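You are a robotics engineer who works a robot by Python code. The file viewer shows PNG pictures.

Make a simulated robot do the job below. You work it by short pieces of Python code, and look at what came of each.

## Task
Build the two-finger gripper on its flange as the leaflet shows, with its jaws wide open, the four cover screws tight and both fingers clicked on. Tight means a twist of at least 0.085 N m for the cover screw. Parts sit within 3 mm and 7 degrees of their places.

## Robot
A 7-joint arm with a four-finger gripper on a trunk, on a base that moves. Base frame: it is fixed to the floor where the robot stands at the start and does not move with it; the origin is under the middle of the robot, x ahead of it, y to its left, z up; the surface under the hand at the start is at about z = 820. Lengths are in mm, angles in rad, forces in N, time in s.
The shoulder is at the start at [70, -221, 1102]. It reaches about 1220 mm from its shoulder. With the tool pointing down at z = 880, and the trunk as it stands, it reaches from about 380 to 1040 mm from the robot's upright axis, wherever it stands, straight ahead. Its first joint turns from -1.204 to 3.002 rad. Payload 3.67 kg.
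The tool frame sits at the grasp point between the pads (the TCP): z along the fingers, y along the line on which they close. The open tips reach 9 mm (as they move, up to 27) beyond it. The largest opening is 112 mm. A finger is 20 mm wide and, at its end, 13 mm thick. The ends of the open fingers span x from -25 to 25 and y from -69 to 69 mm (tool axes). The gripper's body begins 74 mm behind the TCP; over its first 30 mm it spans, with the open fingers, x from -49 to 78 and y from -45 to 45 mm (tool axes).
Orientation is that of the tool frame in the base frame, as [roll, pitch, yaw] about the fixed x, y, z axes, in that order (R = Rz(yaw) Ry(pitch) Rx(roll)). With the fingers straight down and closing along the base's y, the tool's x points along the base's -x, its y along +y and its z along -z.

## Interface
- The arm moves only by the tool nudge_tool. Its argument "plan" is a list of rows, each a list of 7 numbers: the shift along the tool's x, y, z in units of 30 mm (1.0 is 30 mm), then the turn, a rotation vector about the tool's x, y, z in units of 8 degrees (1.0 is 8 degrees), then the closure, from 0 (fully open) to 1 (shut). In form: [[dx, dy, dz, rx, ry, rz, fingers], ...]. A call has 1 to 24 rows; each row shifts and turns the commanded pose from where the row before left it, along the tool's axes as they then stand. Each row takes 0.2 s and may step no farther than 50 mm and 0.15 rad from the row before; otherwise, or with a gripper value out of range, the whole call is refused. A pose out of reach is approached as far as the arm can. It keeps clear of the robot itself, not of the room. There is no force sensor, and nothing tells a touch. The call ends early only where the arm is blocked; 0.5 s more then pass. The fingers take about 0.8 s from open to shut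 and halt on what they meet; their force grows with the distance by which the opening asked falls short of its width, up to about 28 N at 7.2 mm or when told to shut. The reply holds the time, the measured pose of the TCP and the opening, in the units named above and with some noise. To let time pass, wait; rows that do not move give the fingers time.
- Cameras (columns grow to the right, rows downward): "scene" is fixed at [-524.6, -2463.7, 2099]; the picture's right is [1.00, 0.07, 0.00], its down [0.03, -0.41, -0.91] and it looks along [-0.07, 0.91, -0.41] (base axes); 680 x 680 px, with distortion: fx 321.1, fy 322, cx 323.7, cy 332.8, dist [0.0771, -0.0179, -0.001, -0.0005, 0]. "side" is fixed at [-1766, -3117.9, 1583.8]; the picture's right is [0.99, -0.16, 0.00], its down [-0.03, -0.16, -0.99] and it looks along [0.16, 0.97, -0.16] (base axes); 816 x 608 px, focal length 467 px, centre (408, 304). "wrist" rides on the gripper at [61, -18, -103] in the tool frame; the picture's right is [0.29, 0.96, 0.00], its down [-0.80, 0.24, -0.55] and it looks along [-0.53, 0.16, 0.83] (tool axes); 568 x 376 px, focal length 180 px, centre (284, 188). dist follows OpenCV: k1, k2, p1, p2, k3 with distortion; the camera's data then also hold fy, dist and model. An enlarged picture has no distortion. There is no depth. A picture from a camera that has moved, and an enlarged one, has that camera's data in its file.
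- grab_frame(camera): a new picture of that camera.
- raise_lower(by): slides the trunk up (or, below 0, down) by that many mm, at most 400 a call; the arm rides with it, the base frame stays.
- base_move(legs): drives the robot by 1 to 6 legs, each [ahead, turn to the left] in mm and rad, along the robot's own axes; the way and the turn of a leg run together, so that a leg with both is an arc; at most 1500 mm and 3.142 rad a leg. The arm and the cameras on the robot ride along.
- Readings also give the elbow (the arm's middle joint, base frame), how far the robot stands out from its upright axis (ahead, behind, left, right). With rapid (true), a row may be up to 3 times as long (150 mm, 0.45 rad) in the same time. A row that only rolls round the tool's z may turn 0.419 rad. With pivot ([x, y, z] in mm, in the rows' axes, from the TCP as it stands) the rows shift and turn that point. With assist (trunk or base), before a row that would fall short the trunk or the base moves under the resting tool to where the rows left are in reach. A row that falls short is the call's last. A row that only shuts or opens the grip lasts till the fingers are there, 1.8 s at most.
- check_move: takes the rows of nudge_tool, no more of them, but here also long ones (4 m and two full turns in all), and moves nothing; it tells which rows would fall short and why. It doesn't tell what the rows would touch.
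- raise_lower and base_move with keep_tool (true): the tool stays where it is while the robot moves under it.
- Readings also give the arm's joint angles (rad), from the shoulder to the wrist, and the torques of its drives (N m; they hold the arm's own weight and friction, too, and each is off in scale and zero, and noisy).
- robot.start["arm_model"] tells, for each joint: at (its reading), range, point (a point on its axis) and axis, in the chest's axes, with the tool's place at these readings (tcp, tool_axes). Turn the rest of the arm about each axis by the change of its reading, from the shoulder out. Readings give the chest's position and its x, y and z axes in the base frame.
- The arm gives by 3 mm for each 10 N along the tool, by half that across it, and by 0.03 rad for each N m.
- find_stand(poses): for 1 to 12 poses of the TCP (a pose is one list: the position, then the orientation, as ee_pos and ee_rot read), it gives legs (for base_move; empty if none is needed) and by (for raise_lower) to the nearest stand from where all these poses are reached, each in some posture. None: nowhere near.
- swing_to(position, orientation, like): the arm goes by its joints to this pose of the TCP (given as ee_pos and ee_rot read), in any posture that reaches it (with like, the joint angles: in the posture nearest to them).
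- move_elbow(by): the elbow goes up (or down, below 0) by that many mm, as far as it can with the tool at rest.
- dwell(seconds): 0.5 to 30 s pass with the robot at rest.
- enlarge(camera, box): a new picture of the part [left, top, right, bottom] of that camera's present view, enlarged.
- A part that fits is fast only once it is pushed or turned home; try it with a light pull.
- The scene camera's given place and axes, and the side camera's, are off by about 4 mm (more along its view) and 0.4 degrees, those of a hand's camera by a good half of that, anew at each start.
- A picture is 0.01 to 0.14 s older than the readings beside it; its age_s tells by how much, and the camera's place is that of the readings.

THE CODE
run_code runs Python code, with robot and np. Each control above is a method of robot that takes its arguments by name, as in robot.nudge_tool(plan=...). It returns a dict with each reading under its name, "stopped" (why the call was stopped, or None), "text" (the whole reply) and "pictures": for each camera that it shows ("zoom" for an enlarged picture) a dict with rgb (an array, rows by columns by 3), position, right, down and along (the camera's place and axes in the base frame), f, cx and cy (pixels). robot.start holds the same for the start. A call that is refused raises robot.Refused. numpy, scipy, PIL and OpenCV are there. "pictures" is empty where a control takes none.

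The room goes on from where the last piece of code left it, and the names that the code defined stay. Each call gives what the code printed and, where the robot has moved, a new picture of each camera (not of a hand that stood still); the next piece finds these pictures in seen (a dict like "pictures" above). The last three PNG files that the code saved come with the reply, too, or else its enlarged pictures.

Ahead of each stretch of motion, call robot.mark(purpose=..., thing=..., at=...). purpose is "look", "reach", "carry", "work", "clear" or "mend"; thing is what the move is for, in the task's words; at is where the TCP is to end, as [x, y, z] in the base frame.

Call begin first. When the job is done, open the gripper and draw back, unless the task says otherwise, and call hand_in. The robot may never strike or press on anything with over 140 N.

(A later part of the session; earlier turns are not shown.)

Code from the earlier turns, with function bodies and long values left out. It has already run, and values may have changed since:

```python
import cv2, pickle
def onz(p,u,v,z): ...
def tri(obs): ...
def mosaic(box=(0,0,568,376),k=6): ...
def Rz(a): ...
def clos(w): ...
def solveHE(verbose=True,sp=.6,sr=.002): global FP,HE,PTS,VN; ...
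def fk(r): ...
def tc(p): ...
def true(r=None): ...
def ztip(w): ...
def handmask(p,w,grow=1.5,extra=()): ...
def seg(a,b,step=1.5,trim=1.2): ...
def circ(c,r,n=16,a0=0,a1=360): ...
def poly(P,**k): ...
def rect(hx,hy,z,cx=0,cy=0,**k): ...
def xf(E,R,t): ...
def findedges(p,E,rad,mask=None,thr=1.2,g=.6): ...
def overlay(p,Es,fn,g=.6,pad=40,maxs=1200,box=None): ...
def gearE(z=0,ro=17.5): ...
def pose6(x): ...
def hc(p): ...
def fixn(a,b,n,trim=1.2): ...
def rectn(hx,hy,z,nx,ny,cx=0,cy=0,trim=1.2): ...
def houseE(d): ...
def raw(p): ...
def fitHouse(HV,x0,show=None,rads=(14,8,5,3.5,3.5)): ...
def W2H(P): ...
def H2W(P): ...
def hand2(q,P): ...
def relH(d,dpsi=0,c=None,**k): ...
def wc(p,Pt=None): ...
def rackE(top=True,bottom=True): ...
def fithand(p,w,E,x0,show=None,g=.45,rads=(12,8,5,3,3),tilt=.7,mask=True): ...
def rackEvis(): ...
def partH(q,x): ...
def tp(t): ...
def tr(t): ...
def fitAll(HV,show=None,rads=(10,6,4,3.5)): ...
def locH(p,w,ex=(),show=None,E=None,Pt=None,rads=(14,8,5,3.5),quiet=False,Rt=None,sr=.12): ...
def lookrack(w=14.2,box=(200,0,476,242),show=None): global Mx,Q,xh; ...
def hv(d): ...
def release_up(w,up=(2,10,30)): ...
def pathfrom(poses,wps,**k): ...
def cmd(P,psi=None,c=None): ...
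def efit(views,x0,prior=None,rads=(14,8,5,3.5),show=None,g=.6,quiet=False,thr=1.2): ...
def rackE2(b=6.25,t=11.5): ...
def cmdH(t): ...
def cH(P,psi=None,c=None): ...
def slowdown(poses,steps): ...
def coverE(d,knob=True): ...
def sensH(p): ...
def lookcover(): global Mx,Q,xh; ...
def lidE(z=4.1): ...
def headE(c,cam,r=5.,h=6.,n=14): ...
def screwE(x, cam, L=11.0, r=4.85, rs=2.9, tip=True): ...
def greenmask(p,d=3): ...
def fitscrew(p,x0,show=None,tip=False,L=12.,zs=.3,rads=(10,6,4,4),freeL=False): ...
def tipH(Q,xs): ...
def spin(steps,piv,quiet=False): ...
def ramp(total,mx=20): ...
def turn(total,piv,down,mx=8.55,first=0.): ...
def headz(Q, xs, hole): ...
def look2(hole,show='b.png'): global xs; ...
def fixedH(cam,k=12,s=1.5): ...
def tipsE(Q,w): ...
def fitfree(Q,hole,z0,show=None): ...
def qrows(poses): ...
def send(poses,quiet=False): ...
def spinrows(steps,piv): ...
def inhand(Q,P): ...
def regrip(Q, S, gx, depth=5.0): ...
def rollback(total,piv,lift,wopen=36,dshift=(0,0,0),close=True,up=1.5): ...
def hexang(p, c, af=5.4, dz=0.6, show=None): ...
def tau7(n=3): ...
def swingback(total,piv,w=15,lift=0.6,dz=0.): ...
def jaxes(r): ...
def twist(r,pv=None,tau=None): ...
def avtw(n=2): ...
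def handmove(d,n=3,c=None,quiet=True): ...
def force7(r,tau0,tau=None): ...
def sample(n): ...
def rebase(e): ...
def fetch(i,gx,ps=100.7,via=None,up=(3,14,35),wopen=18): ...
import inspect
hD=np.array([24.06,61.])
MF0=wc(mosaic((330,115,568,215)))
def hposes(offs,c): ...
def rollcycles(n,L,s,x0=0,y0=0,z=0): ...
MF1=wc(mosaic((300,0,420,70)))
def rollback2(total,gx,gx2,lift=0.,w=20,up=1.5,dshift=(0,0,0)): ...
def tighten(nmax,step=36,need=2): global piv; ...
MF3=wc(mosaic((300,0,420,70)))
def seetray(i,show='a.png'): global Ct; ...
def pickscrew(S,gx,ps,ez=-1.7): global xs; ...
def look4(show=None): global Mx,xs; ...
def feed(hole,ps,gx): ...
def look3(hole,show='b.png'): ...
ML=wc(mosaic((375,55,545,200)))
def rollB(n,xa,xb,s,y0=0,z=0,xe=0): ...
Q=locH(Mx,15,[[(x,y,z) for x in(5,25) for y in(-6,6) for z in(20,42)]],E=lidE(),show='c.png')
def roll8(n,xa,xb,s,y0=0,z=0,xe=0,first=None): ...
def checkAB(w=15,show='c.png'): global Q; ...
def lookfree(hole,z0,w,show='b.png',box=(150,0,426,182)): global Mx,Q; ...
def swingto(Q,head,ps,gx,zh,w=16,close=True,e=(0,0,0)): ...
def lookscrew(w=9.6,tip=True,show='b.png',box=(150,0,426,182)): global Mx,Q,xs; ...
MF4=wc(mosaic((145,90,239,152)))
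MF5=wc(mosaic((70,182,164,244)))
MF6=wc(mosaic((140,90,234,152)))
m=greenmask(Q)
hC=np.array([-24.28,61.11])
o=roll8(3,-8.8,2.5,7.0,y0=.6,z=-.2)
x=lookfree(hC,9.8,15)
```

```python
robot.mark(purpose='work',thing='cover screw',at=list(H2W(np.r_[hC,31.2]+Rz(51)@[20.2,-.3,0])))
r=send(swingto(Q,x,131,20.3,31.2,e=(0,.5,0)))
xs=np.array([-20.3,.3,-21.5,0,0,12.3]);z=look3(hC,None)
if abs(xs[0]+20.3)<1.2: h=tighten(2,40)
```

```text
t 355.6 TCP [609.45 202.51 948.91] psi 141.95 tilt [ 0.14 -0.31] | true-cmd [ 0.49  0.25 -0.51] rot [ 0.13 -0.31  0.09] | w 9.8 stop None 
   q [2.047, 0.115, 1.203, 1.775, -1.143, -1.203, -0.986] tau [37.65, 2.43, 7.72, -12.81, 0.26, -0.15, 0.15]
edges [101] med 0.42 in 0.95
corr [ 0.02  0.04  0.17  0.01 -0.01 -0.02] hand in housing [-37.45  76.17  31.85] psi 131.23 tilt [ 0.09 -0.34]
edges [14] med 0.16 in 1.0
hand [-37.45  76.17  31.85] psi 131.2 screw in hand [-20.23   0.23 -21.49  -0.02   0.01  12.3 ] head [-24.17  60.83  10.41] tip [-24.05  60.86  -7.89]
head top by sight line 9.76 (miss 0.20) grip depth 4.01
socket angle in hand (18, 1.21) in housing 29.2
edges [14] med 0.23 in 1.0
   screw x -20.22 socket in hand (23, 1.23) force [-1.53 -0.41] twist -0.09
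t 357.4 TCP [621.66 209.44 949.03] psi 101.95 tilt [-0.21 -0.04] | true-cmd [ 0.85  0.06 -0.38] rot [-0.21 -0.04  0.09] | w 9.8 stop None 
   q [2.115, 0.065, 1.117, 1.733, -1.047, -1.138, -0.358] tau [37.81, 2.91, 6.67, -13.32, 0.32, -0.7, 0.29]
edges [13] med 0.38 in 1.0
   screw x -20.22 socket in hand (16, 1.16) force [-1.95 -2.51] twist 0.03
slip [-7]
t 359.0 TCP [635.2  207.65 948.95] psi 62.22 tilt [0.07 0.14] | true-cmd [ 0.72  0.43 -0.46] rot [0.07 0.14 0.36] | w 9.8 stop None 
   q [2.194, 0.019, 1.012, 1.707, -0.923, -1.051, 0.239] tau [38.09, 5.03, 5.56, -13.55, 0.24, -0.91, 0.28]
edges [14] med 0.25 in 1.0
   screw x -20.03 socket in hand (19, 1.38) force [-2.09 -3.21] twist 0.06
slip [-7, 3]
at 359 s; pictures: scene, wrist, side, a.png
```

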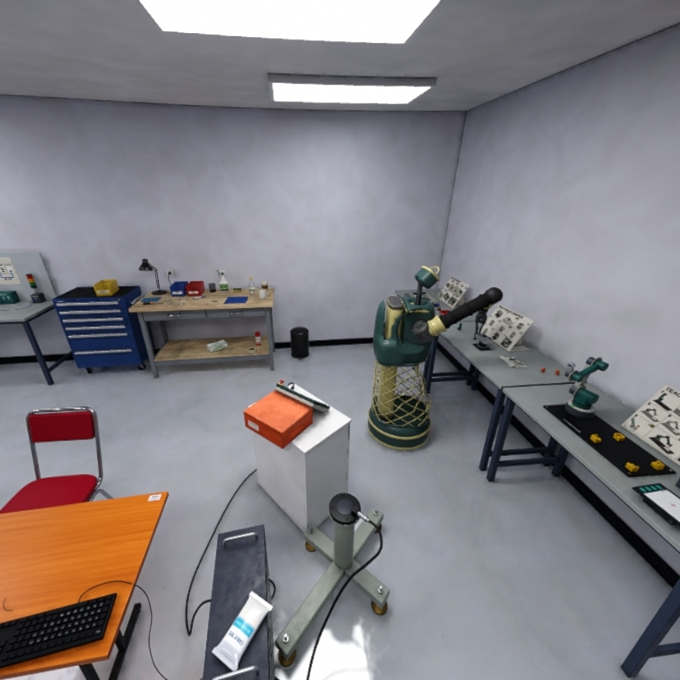

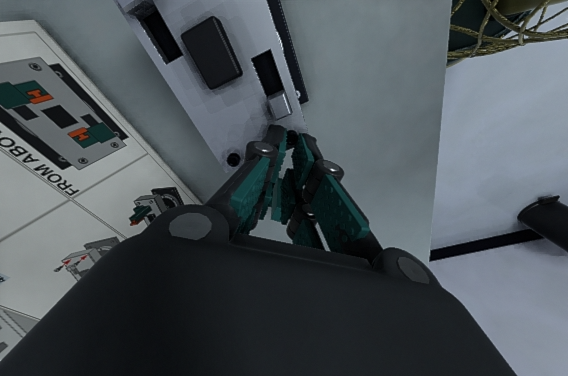

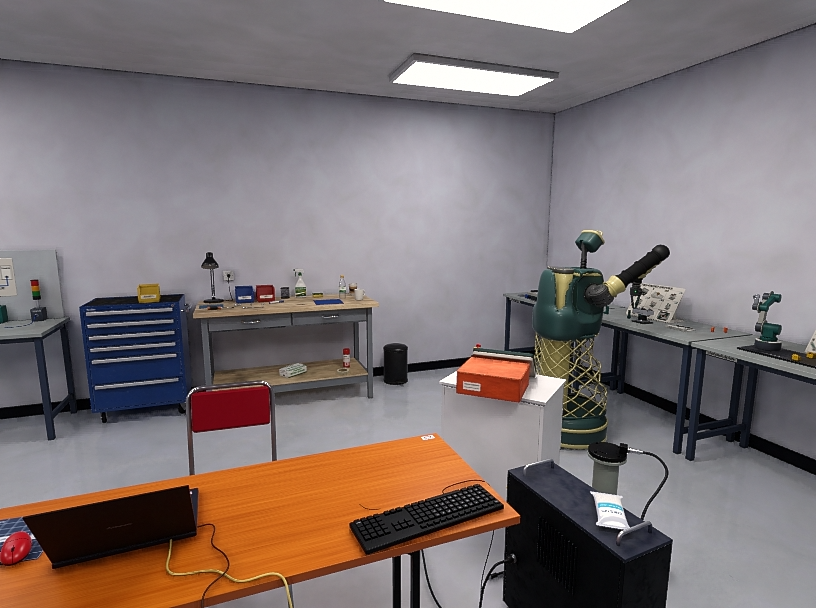

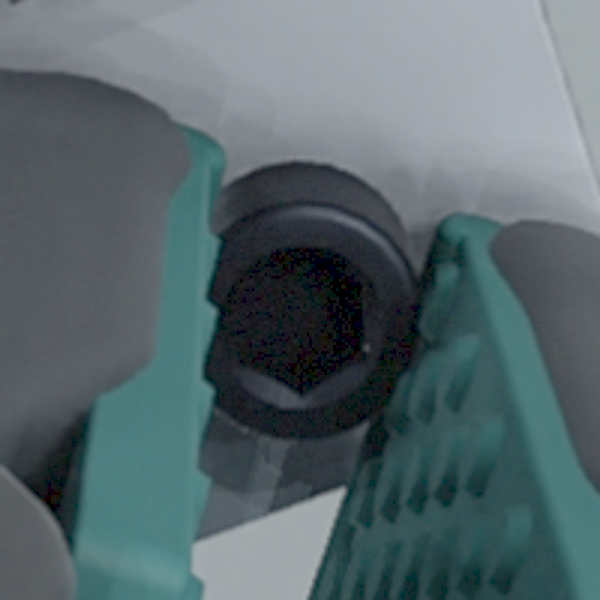

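```python
ML2=wc(mosaic((0,45,140,200)))
piv=[20.2,.3,21]
r=spin(swingback(80,piv,w=17,lift=.6,dz=.3),piv)
h=tighten(2,40)
```

```text
t 362.2 TCP [609.37 202.63 948.41] psi 141.92 tilt [-0.12 -0.03] | true-cmd [ 0.39  0.36 -0.7 ] rot [-0.12 -0.03  0.06] | w 9.1 stop None 
   q [2.047, 0.112, 1.197, 1.773, -1.138, -1.203, -0.99] tau [37.64, 1.07, 8.18, -11.29, 0.44, 0.13, 0.22]
edges [12] med 0.2 in 0.92
   screw x -20.56 socket in hand (58, 1.27) force [-2.11  0.79] twist -0.00
t 363.9 TCP [621.08 210.37 949.88] psi 102.62 tilt [-0.04 -0.29] | true-cmd [0.05 0.85 0.76] rot [-0.04 -0.29  0.76] | w 9.2 stop None 
   q [2.121, 0.065, 1.115, 1.737, -1.047, -1.131, -0.368] tau [36.99, 3.52, 5.28, -11.12, 0.56, -1.51, 0.43]
edges [13] med 0.41 in 1.0
   screw x -20.79 socket in hand (6, 1.18) force [-3.23 -5.65] twist 0.13
slip [8]
t 365.6 TCP [635.78 208.16 949.71] psi 62.17 tilt [-0.28  0.21] | true-cmd [0.7  0.87 0.6 ] rot [-0.27  0.21  0.31] | w 9.5 stop None 
   q [2.192, 0.017, 1.012, 1.703, -0.923, -1.058, 0.239] tau [35.92, 3.66, 5.62, -13.47, 0.18, -0.27, 0.1]
edges [13] med 0.53 in 1.0
   screw x -20.21 socket in hand (52, 1.37) force [-1.58 -0.65] twist -0.13
slip [8, 46]
at 366 s; pictures: scene, wrist, side, a.png
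```

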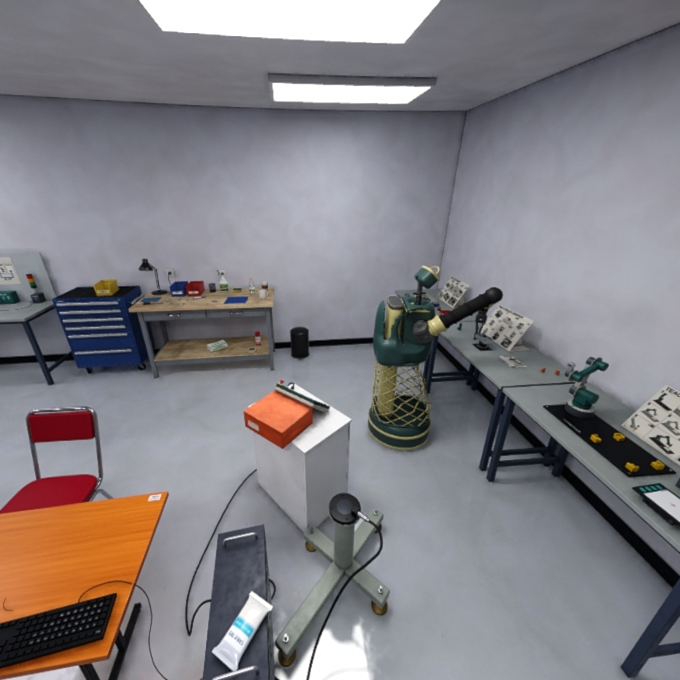

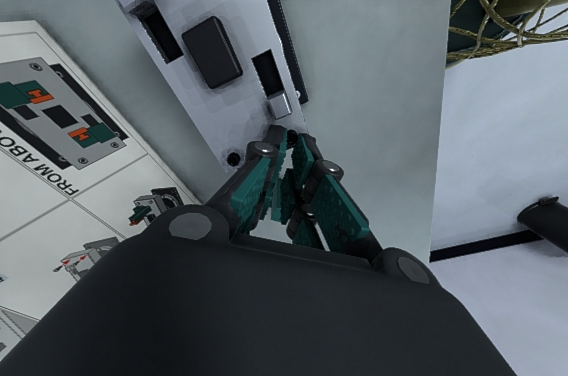

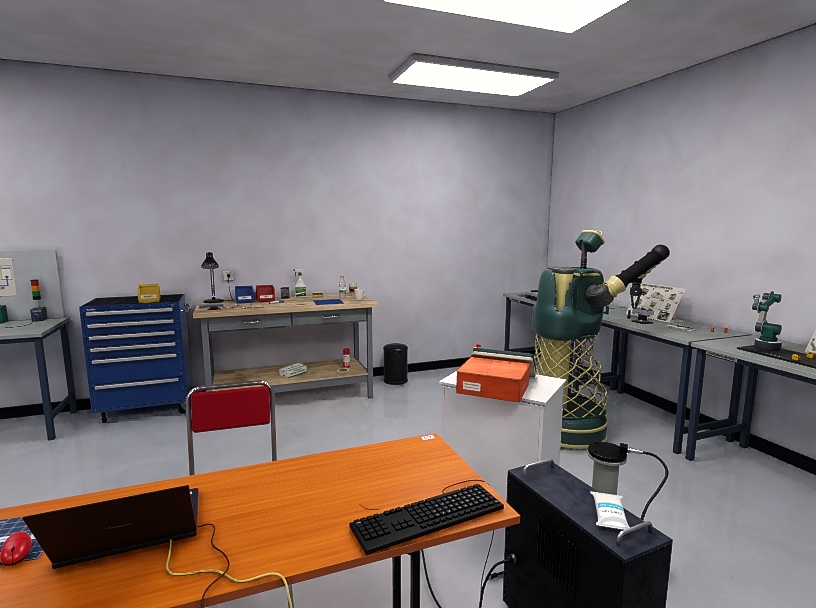

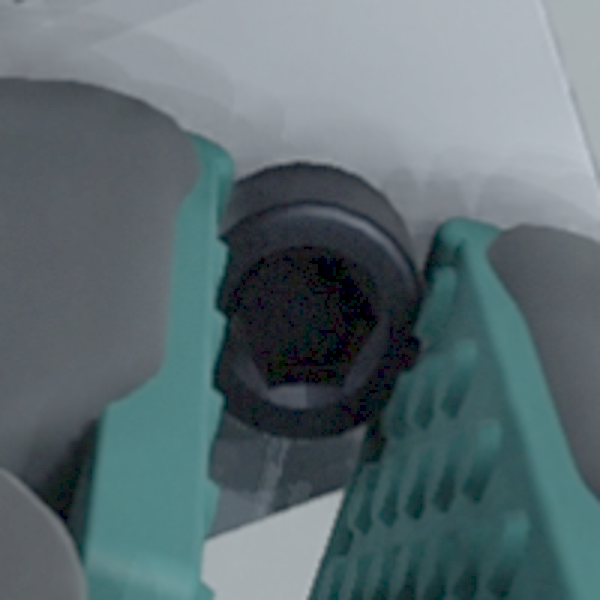

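```python
r=spin(swingback(80,piv,w=17,lift=.6,dz=0),piv)
h=tighten(2,40)
```

```text
t 368.7 TCP [609.54 202.04 949.12] psi 142.18 tilt [-0.02 -0.36] | true-cmd [ 0.69 -0.14  0.  ] rot [-0.02 -0.36  0.32] | w 10.2 stop None 
   q [2.049, 0.112, 1.199, 1.775, -1.143, -1.201, -0.99] tau [37.11, 1.37, 8.04, -9.38, 1.0, -0.69, 0.26]
edges [16] med 0.11 in 0.94
   screw x -20.29 socket in hand (25, 1.17) force [-4.75 -2.36] twist -0.05
t 370.5 TCP [621.91 209.71 949.08] psi 102.42 tilt [-0.1   0.11] | true-cmd [ 1.17  0.38 -0.04] rot [-0.1   0.11  0.56] | w 9.0 stop None 
   q [2.108, 0.068, 1.122, 1.733, -1.052, -1.14, -0.365] tau [38.08, 3.12, 6.23, -12.83, 0.42, -0.89, 0.42]
edges [12] med 0.43 in 1.0
   screw x -20.45 socket in hand (5, 1.19) force [-2.26 -3.25] twist 0.15
slip [40]
t 372.3 TCP [635.61 207.19 948.95] psi 62.09 tilt [-0.43  0.2 ] | true-cmd [ 1.05  0.04 -0.17] rot [-0.43  0.2   0.23] | w 9.4 stop None 
   q [2.185, 0.019, 1.018, 1.702, -0.934, -1.065, 0.246] tau [35.08, 2.44, 5.34, -12.72, 0.77, -0.08, 0.25]
edges [14] med 0.24 in 1.0
   screw x -19.82 socket in hand (48, 1.34) force [-3.73  0.66] twist -0.03
slip [40, 43]
TIGHT
at 372 s; pictures: scene, wrist, side, a.png
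```

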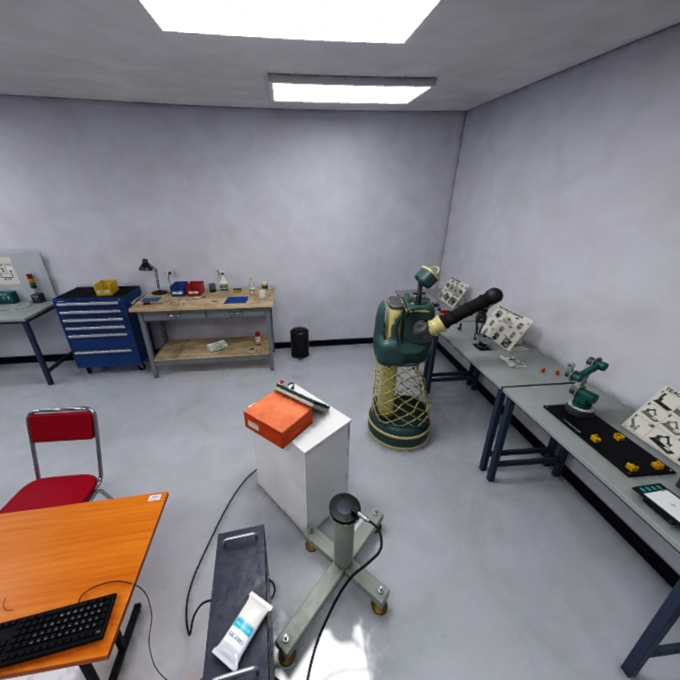

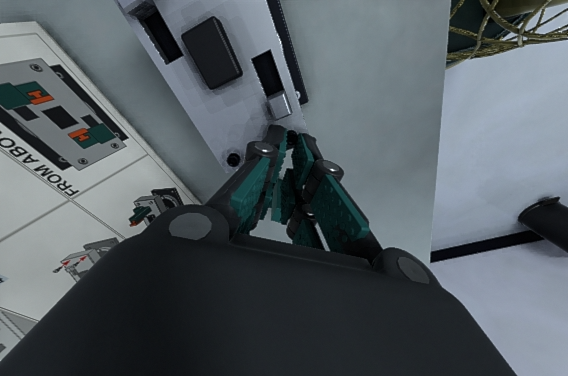

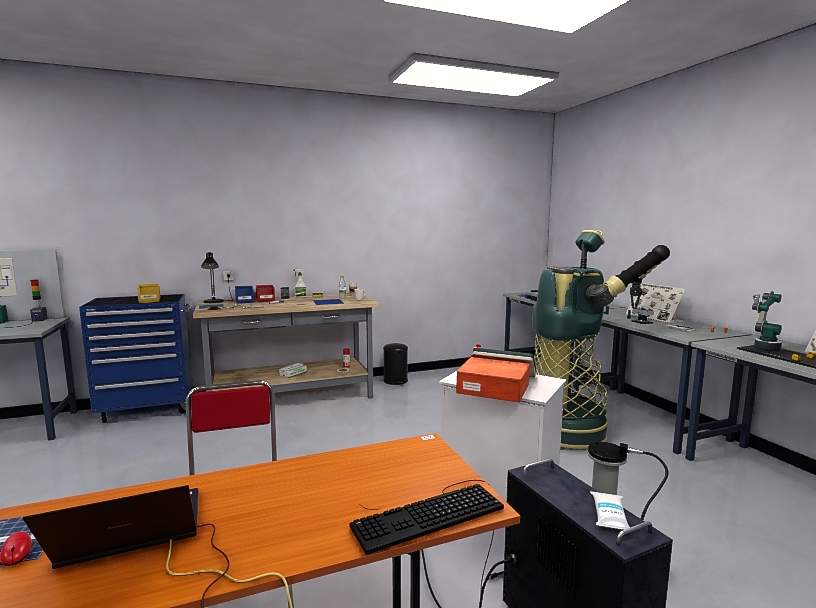

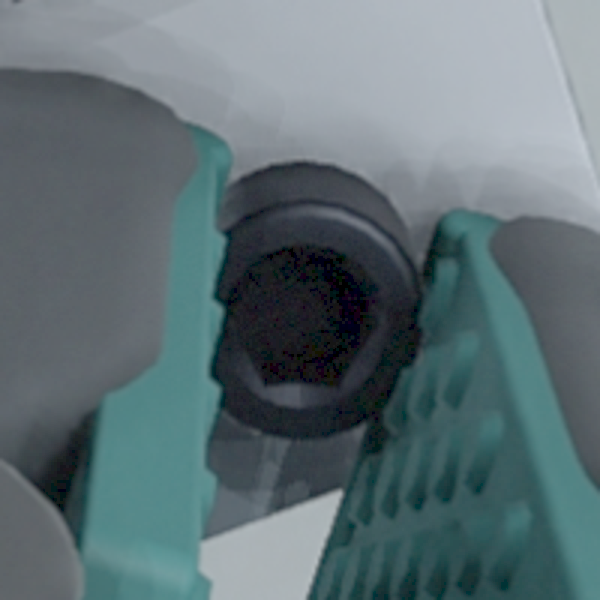

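```python
from PIL import Image
def gam(a,g=.5): return (255*(a/255.)**g).astype(np.uint8)
def tile(ims,fn,h=600):
    L=[cv2.resize(i,(int(i.shape[1]*h/i.shape[0]),h),interpolation=cv2.INTER_CUBIC) for i in ims]
    Image.fromarray(np.hstack(L)).save(fn)
tile([gam(MF4['rgb'][:,100:480]),gam(MF3['rgb'][:,150:600]),gam(MF1['rgb'][:,120:600])],'a.png',560)
tile([gam(MF0['rgb'][50:400,60:420]),gam(MF0['rgb'][200:550,900:1428]),gam(MF5['rgb'])],'b.png',450)
tile([gam(ML['rgb'],.7),gam(ML2['rgb'],.7)],'c.png',800)
for m in(MF0,MF1,MF3,MF4,MF5,MF6):print(m['position'],m['rgb'].shape)
```

```text
[ 629.28  172.86 1056.91] (600, 1428, 3)
[ 635.28  232.44 1053.94] (420, 720, 3)
[ 633.    229.46 1053.93] (420, 720, 3)
[ 668.06  179.37 1068.19] (372, 564, 3)
[ 668.06  179.37 1068.19] (372, 564, 3)
[ 666.73  178.95 1057.84] (372, 564, 3)
at 372 s; pictures: a.png, b.png, c.png
```

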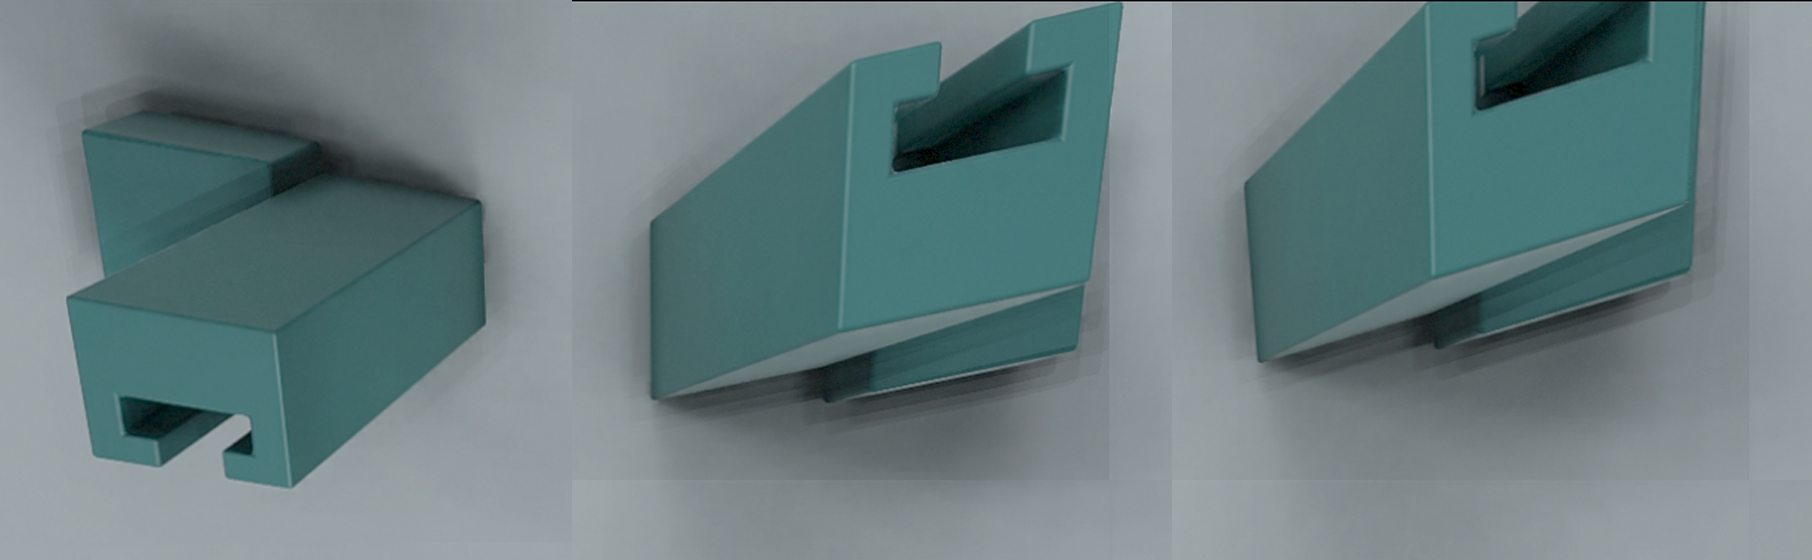

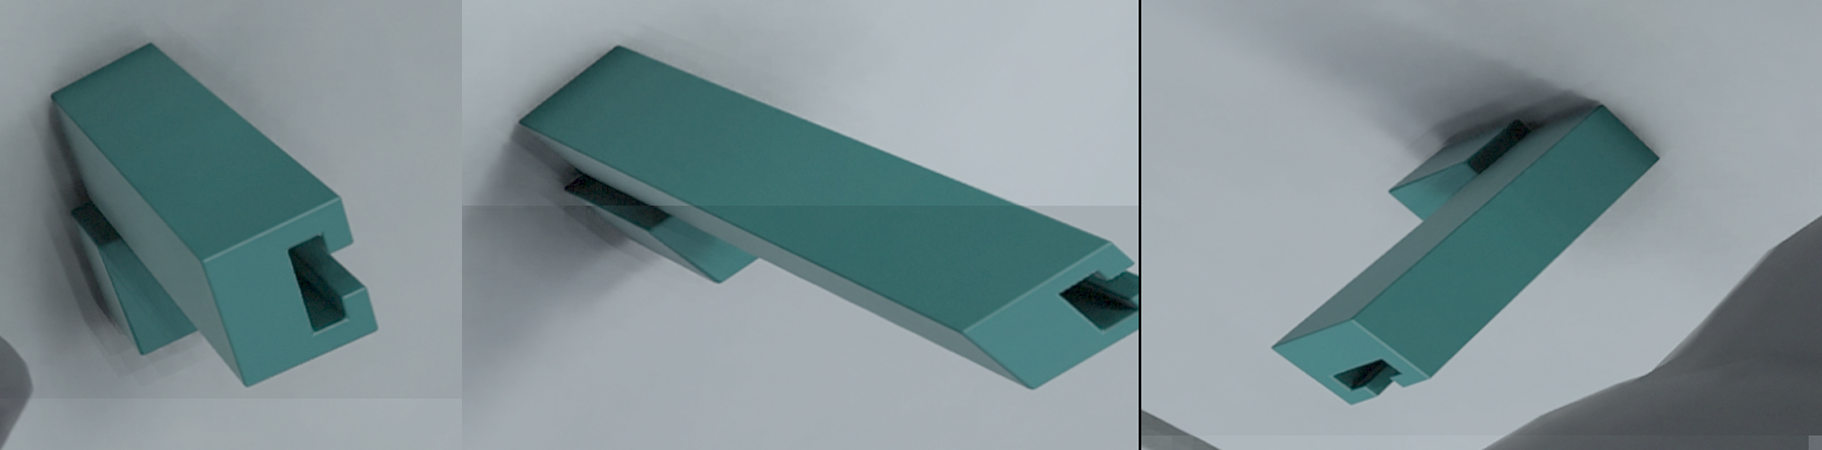

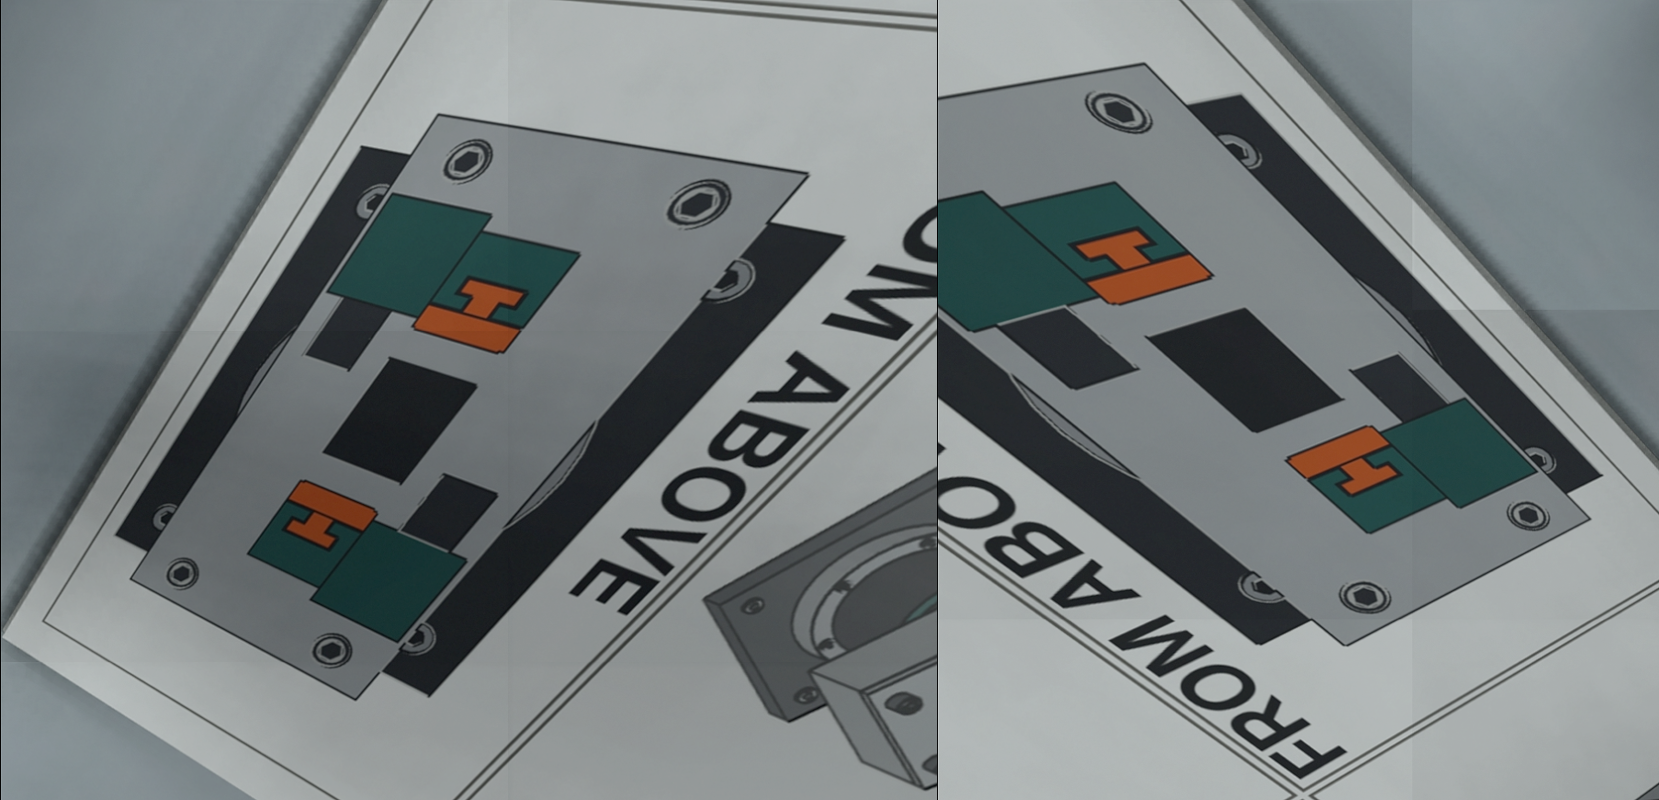

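```python
k=ML['rgb'].shape[0]/800
src=np.float32([(438,114),(809,173),(356,699),(131,579)])*k
XY=np.float32([(-37.1,70),(37.1,70),(37.1,-70),(-37.1,-70)])
sc=11;dst=np.float32([((75-y)*sc,(42-x)*sc) for x,y in XY])
Hm=cv2.getPerspectiveTransform(src,dst)
im=gam(cv2.warpPerspective(ML['rgb'],Hm,(150*sc,84*sc),flags=cv2.INTER_CUBIC),.6).copy()
for y in range(-70,71,10):
    cv2.line(im,((75-y)*sc,0),((75-y)*sc,84*sc),(255,255,0),1);cv2.putText(im,str(y),((75-y)*sc+2,14),0,.5,(255,0,0),1)
for x in range(-40,41,10):
    cv2.line(im,(0,(42-x)*sc),(150*sc,(42-x)*sc),(255,255,0),1);cv2.putText(im,str(x),(2,(42-x)*sc-2),0,.5,(255,0,0),1)
Image.fromarray(im).save('a.png')
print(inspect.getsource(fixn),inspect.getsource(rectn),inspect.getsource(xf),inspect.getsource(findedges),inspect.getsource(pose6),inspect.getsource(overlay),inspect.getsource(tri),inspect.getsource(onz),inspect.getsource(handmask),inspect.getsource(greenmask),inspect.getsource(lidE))
```

```text
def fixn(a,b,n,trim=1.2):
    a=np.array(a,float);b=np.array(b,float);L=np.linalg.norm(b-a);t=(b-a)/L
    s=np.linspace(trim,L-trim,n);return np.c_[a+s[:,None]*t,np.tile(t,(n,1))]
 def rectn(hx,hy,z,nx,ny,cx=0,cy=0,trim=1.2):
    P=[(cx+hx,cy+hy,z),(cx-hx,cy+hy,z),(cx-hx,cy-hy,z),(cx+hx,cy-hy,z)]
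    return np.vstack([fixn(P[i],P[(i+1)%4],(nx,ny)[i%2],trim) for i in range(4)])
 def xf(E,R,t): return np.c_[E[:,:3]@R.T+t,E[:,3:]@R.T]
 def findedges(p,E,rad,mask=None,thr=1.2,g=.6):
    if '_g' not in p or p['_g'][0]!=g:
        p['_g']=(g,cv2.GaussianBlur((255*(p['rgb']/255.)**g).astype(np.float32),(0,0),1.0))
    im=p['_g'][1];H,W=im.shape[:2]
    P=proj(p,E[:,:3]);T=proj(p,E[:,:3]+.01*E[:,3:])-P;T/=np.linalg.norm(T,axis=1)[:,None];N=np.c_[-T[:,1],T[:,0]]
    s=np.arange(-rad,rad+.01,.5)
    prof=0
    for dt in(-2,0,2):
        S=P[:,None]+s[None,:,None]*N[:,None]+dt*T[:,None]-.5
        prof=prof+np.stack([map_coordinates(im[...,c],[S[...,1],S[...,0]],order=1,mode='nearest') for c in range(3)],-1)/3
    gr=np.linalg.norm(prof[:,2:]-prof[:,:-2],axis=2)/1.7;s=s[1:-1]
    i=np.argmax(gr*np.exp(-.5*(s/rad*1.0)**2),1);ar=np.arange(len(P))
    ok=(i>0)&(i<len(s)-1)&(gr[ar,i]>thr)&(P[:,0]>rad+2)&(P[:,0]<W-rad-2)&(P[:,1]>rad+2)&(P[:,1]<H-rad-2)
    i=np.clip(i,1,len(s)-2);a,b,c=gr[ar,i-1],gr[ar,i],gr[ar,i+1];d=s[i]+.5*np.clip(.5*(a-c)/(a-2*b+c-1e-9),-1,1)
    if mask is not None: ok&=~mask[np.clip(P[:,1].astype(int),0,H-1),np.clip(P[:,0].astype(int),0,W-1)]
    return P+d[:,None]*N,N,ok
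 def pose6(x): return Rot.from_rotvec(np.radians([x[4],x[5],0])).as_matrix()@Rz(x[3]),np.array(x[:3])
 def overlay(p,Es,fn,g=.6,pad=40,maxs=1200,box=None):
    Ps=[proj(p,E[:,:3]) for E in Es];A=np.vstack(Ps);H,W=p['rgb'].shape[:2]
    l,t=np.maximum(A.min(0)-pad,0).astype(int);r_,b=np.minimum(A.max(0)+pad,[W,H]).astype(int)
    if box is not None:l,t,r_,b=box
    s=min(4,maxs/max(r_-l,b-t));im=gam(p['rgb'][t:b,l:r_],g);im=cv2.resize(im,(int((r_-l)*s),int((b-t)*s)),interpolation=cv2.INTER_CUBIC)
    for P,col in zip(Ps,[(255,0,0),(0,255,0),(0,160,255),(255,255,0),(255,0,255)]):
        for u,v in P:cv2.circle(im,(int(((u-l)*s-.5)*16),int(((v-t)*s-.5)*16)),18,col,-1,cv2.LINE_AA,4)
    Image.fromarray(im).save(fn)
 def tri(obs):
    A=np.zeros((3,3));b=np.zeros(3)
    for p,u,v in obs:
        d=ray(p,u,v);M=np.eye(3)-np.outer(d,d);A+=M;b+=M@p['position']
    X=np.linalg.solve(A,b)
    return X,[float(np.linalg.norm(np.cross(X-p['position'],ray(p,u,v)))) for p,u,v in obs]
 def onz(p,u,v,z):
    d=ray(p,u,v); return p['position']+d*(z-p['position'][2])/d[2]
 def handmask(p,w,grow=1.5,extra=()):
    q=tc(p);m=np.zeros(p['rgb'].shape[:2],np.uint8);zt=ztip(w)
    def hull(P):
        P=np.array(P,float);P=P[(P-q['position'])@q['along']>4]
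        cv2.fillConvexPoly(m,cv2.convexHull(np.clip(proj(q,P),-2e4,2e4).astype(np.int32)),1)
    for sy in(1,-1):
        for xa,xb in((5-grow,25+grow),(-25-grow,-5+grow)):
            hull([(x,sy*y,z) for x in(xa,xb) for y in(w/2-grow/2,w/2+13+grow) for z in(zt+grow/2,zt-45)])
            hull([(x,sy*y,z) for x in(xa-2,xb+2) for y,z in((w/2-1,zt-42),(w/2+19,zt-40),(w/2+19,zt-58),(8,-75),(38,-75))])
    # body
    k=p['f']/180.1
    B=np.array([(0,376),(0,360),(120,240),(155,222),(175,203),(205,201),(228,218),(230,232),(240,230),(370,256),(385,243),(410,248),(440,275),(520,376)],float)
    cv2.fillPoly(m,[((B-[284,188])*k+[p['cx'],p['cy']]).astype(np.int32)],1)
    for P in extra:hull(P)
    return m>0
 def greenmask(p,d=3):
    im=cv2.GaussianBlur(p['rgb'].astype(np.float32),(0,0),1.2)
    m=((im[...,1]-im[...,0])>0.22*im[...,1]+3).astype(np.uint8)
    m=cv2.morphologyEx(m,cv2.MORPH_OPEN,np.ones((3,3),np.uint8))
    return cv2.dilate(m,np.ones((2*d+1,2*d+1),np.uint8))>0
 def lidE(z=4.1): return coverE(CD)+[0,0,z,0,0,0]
at 372 s; pictures: a.png
```

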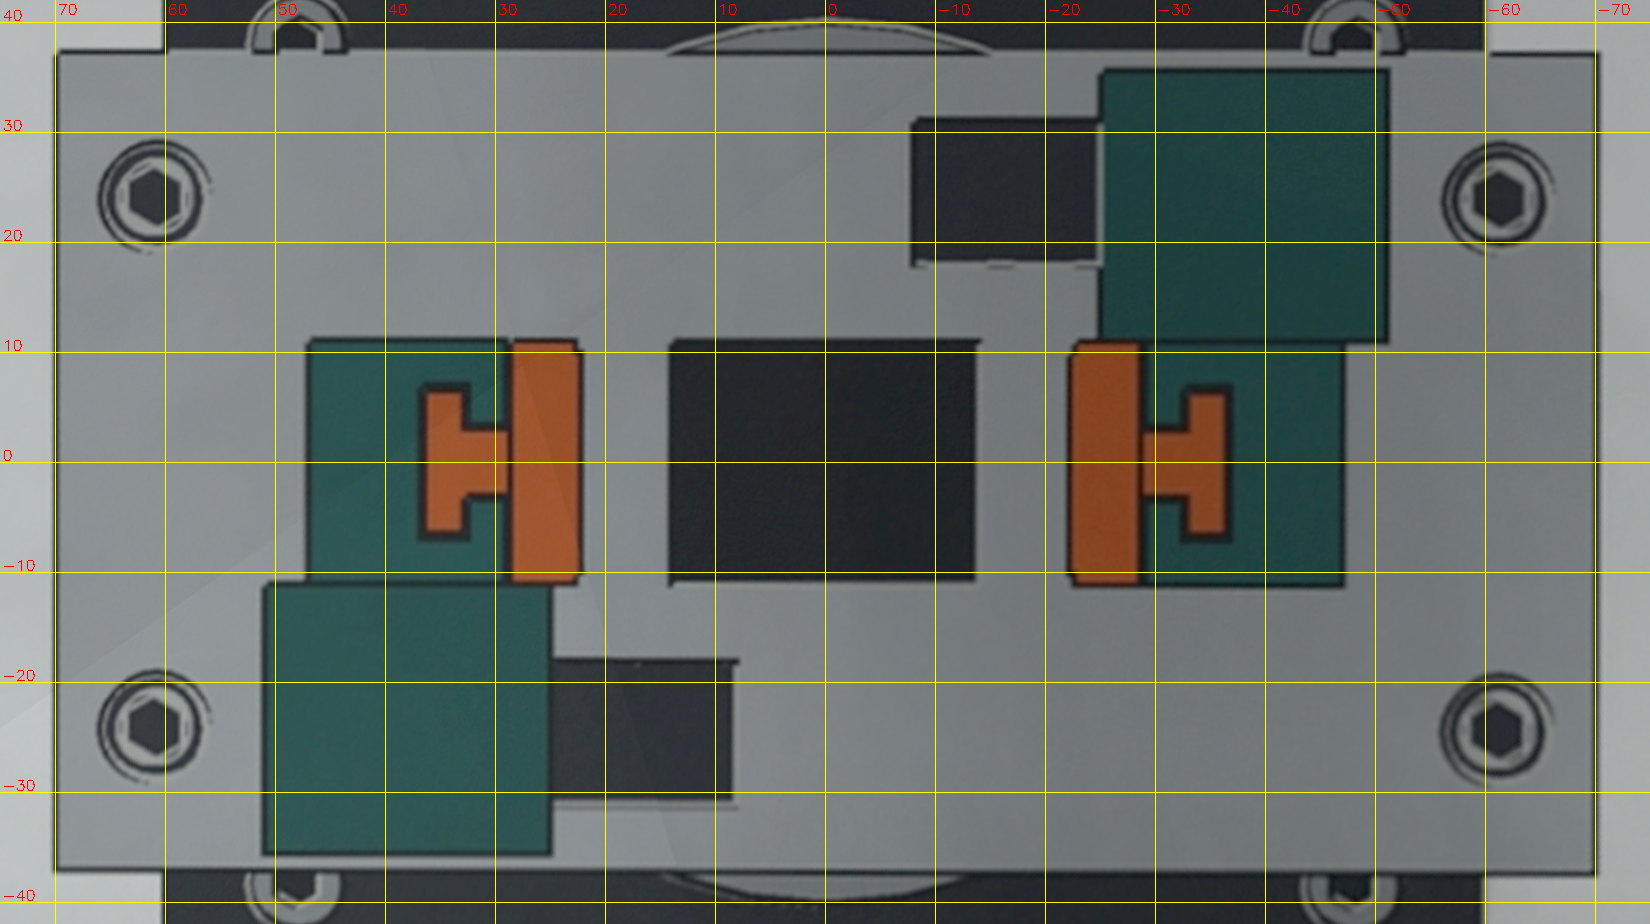

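```python
FD=dict(cx=11.,cy=9.,H=70.,bx=35.5,by=13.,hb=20.,nx=3.3,ny=5.8,tx=7.,ty=1.2)
def fingerM(D):
    cx,cy,H,bx,by,hb,nx,ny,tx,ty=[D[k] for k in('cx','cy','H','bx','by','hb','nx','ny','tx','ty')]
    E=[]
    top=[(cx,-cy),(cx,cy),(nx,cy),(nx,ny),(tx,ny),(tx,ty),(-tx,ty),(-tx,ny),(-nx,ny),(-nx,cy),(-cx,cy),(-cx,-cy)]
    ns=[8,3,1,1,2,6,2,1,1,3,8,9]
    for i,n in enumerate(ns):
        a,b=top[i],top[(i+1)%12];L=np.hypot(a[0]-b[0],a[1]-b[1]);E.append(fixn((*a,H),(*b,H),n,L/2 if n==1 else 1.))
    for sx in(1,-1):
        for sy in(1,-1):E.append(fixn((sx*cx,sy*cy,0 if sx<0 else hb),(sx*cx,sy*cy,H),10,3))
    E+=[fixn((-cx,-cy,0),(-cx,cy,0),6),fixn((-cx,-cy,0),(cx,-cy,0),6),fixn((-cx,cy,0),(cx,cy,0),6)]
    for z in(0,hb):
        E+=[fixn((cx,-by,z),(bx,-by,z),8),fixn((cx,by,z),(bx,by,z),8),fixn((bx,-by,z),(bx,by,z),8),fixn((cx,-by,z),(cx,-cy,z),2),fixn((cx,by,z),(cx,cy,z),2)]
    for x in(cx,bx):
        for sy in(1,-1):E.append(fixn((x,sy*by,0),(x,sy*by,hb),5,2))
    B=[((-cx,-cy,0),(cx,ty,H)),((-cx,ty,0),(-tx,cy,H)),((tx,ty,0),(cx,cy,H)),((-tx,ny,0),(-nx,cy,H)),((nx,ny,0),(tx,cy,H)),((cx,-by,0),(bx,by,hb))]
    return np.vstack(E),np.array(B,float)
def visible(E,B,cam,sh=.12):
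    d=E[:,:3]-cam;ok=np.ones(len(E),bool)
    for lo,hi in B:
        with np.errstate(divide='ignore',invalid='ignore'):
            t1=(lo+sh-cam)/d;t2=(hi-sh-cam)/d
        tn=np.minimum(t1,t2).max(1);tf=np.maximum(t1,t2).min(1)
        ok&=~((tn<tf)&(tn<1)&(tf>0))
    return ok
def modelview(p,M,D0,x0,keys=(),mask=None,off=None):
    # x = pose6 (x,y,z,yaw,tx,ty) + free measures + optional camera shifts
    E,B=M(D0);R_,t=pose6(x0);ok=visible(E,B,R_.T@(p['position']-t))
    def f(x):
        D=dict(D0);D.update({k:x[6+i] for i,k in enumerate(keys)})
        R_,t=pose6(x)
        if off is not None:t=t+x[off:off+3]
        return xf(M(D)[0][ok],R_,t)
    return (p,mask,f)
s=560/372
P=[onz(MF4,100+u/s,v/s,889) for u,v in[(68,297),(277,333),(291,488),(94,456)]];P=np.array(P);print(P,np.linalg.norm(P-np.roll(P,1,0),axis=1))
c=P.mean(0);ex=(P[0]+P[3]-P[1]-P[2]);yaw=np.degrees(np.arctan2(ex[1],ex[0]));print(c,yaw)
x0=np.array([c[0],c[1],819,yaw,0,0])
for nm,p in(('a',MF4),('b',MF3),('c',MF0)):
    overlay(p,[modelview(p,fingerM,FD,x0)[2](x0)],nm+'.png',g=.5,maxs=700)
```

```text
[[669.25 297.87 889.  ]
 [657.66 279.76 889.  ]
 [642.95 289.43 889.  ]
 [654.48 307.47 889.  ]] [17.61 21.5  17.6  21.41]
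[656.08 293.63 889.  ] 57.39368302006363
at 372 s; pictures: a.png, b.png, c.png
```

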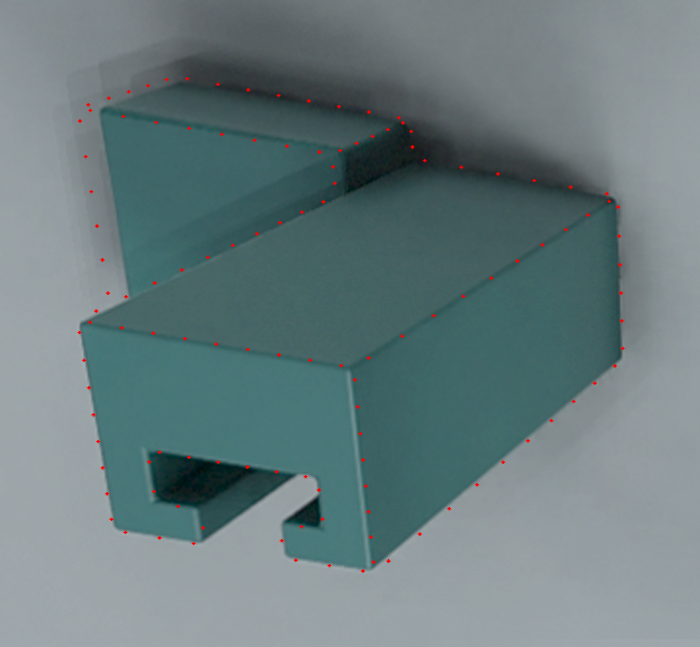

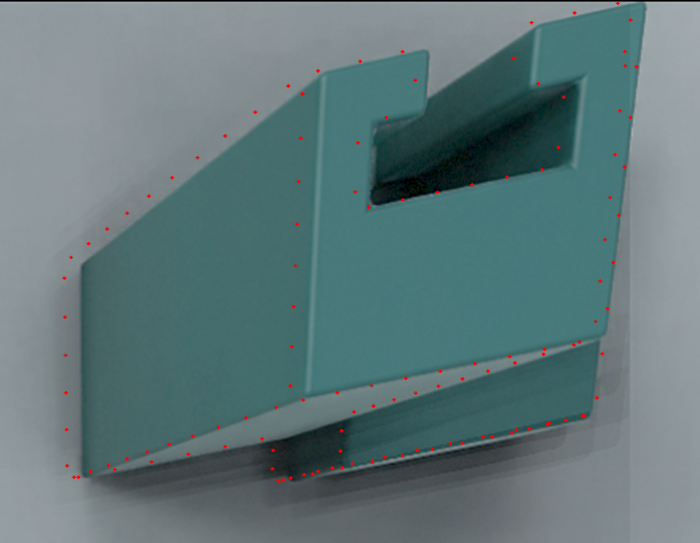

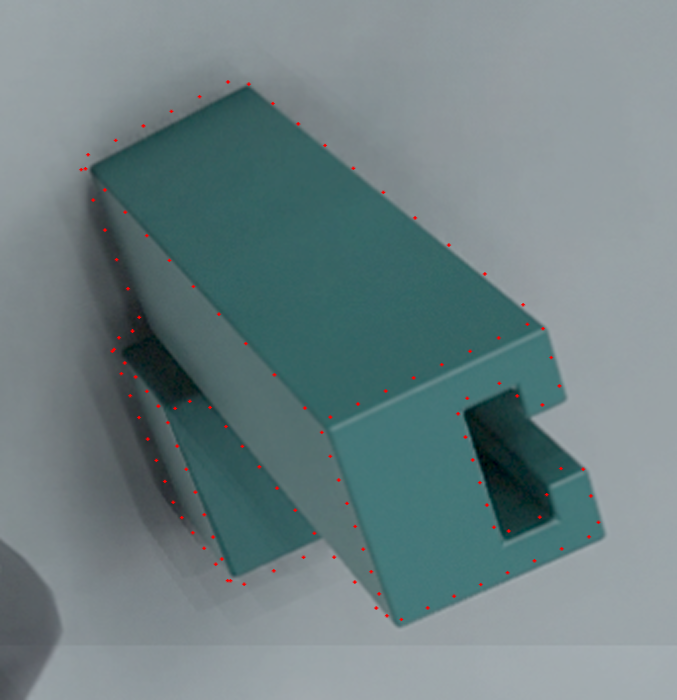

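```python
keys=('H','hb','bx','by','cx','cy','nx','ny','tx','ty')
cams=[MF4,MF3,MF0,MF6,MF1]
n0=6+len(keys)
xx=np.r_[x0,[70,18,35.5,13,11,9,3.3,5.8,7,1.2],np.zeros(3*len(cams))]
V=[modelview(p,fingerM,FD,x0,keys,off=n0+3*i) for i,p in enumerate(cams)]
pr=lambda x:np.r_[(x[2]-818.7)/.3,x[4:6]/.1,x[n0:]/.4,(x[10]-11)/.1,(x[11]-9)/.1]
xx=efit(V,xx,pr,rads=(16,10,6,4,3),g=.5,thr=1.,show=['a.png','b.png',None,None,None])
print(xx[:6],dict(zip(keys,xx[6:n0].round(2))),xx[n0:].reshape(-1,3))
F1=xx[:6].copy();FD.update({k:float(v) for k,v in zip(keys,xx[6:n0])})
s=450/372
P=np.array([onz(MF5,(u-1141)/s,v/s,F1[2]+FD['H']) for u,v in[(1272,347),(1353,320),(1430,377),(1352,404)]]);print(P,np.linalg.norm(P-np.roll(P,1,0),axis=1))
c=P.mean(0);ex=(P[0]+P[3]-P[1]-P[2]);yaw=np.degrees(np.arctan2(ex[1],ex[0]));print(c,yaw)
x2=np.array([c[0],c[1],F1[2],yaw,0,0])
V=[modelview(p,fingerM,FD,x2,(),off=6+3*i) for i,p in enumerate([MF5,MF0])]
x2=efit(V,np.r_[x2,np.zeros(6)],lambda x:np.r_[(x[2]-F1[2])/.3,x[4:6]/.1,x[6:]/.6],rads=(16,10,6,4,3),g=.5,thr=1.,show=['c.png',None]);print(x2);F2=x2[:6].copy()
```

```text
edges [116, 110, 118, 117, 106] med 0.5 in 0.87
[656.27 295.   818.78  57.34  -0.09  -0.05] {'H': np.float64(68.6), 'hb': np.float64(15.98), 'bx': np.float64(34.7), 'by': np.float64(13.02), 'cx': np.float64(10.96), 'cy': np.float64(8.96), 'nx': np.float64(3.53), 'ny': np.float64(5.82), 'tx': np.float64(7.02), 'ty': np.float64(1.33)} [[-0.24 -0.2  -0.21]
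 [ 0.8  -0.18  0.37]
 [ 0.18  0.43  0.29]
 [-0.92 -0.28 -0.42]
 [ 0.18  0.23  0.11]]
[[597.28 510.06 887.38]
 [596.41 488.73 887.38]
 [579.25 489.07 887.38]
 [579.63 510.61 887.38]] [17.65 21.34 17.16 21.54]
[588.14 499.62 887.38] 88.32132324303242
edges [109, 111] med 0.37 in 0.9
[588.25 500.75 818.93  88.57  -0.02   0.03  -0.47  -0.43  -0.56   0.47   0.43   1.18]
at 372 s; pictures: a.png, b.png, c.png
```

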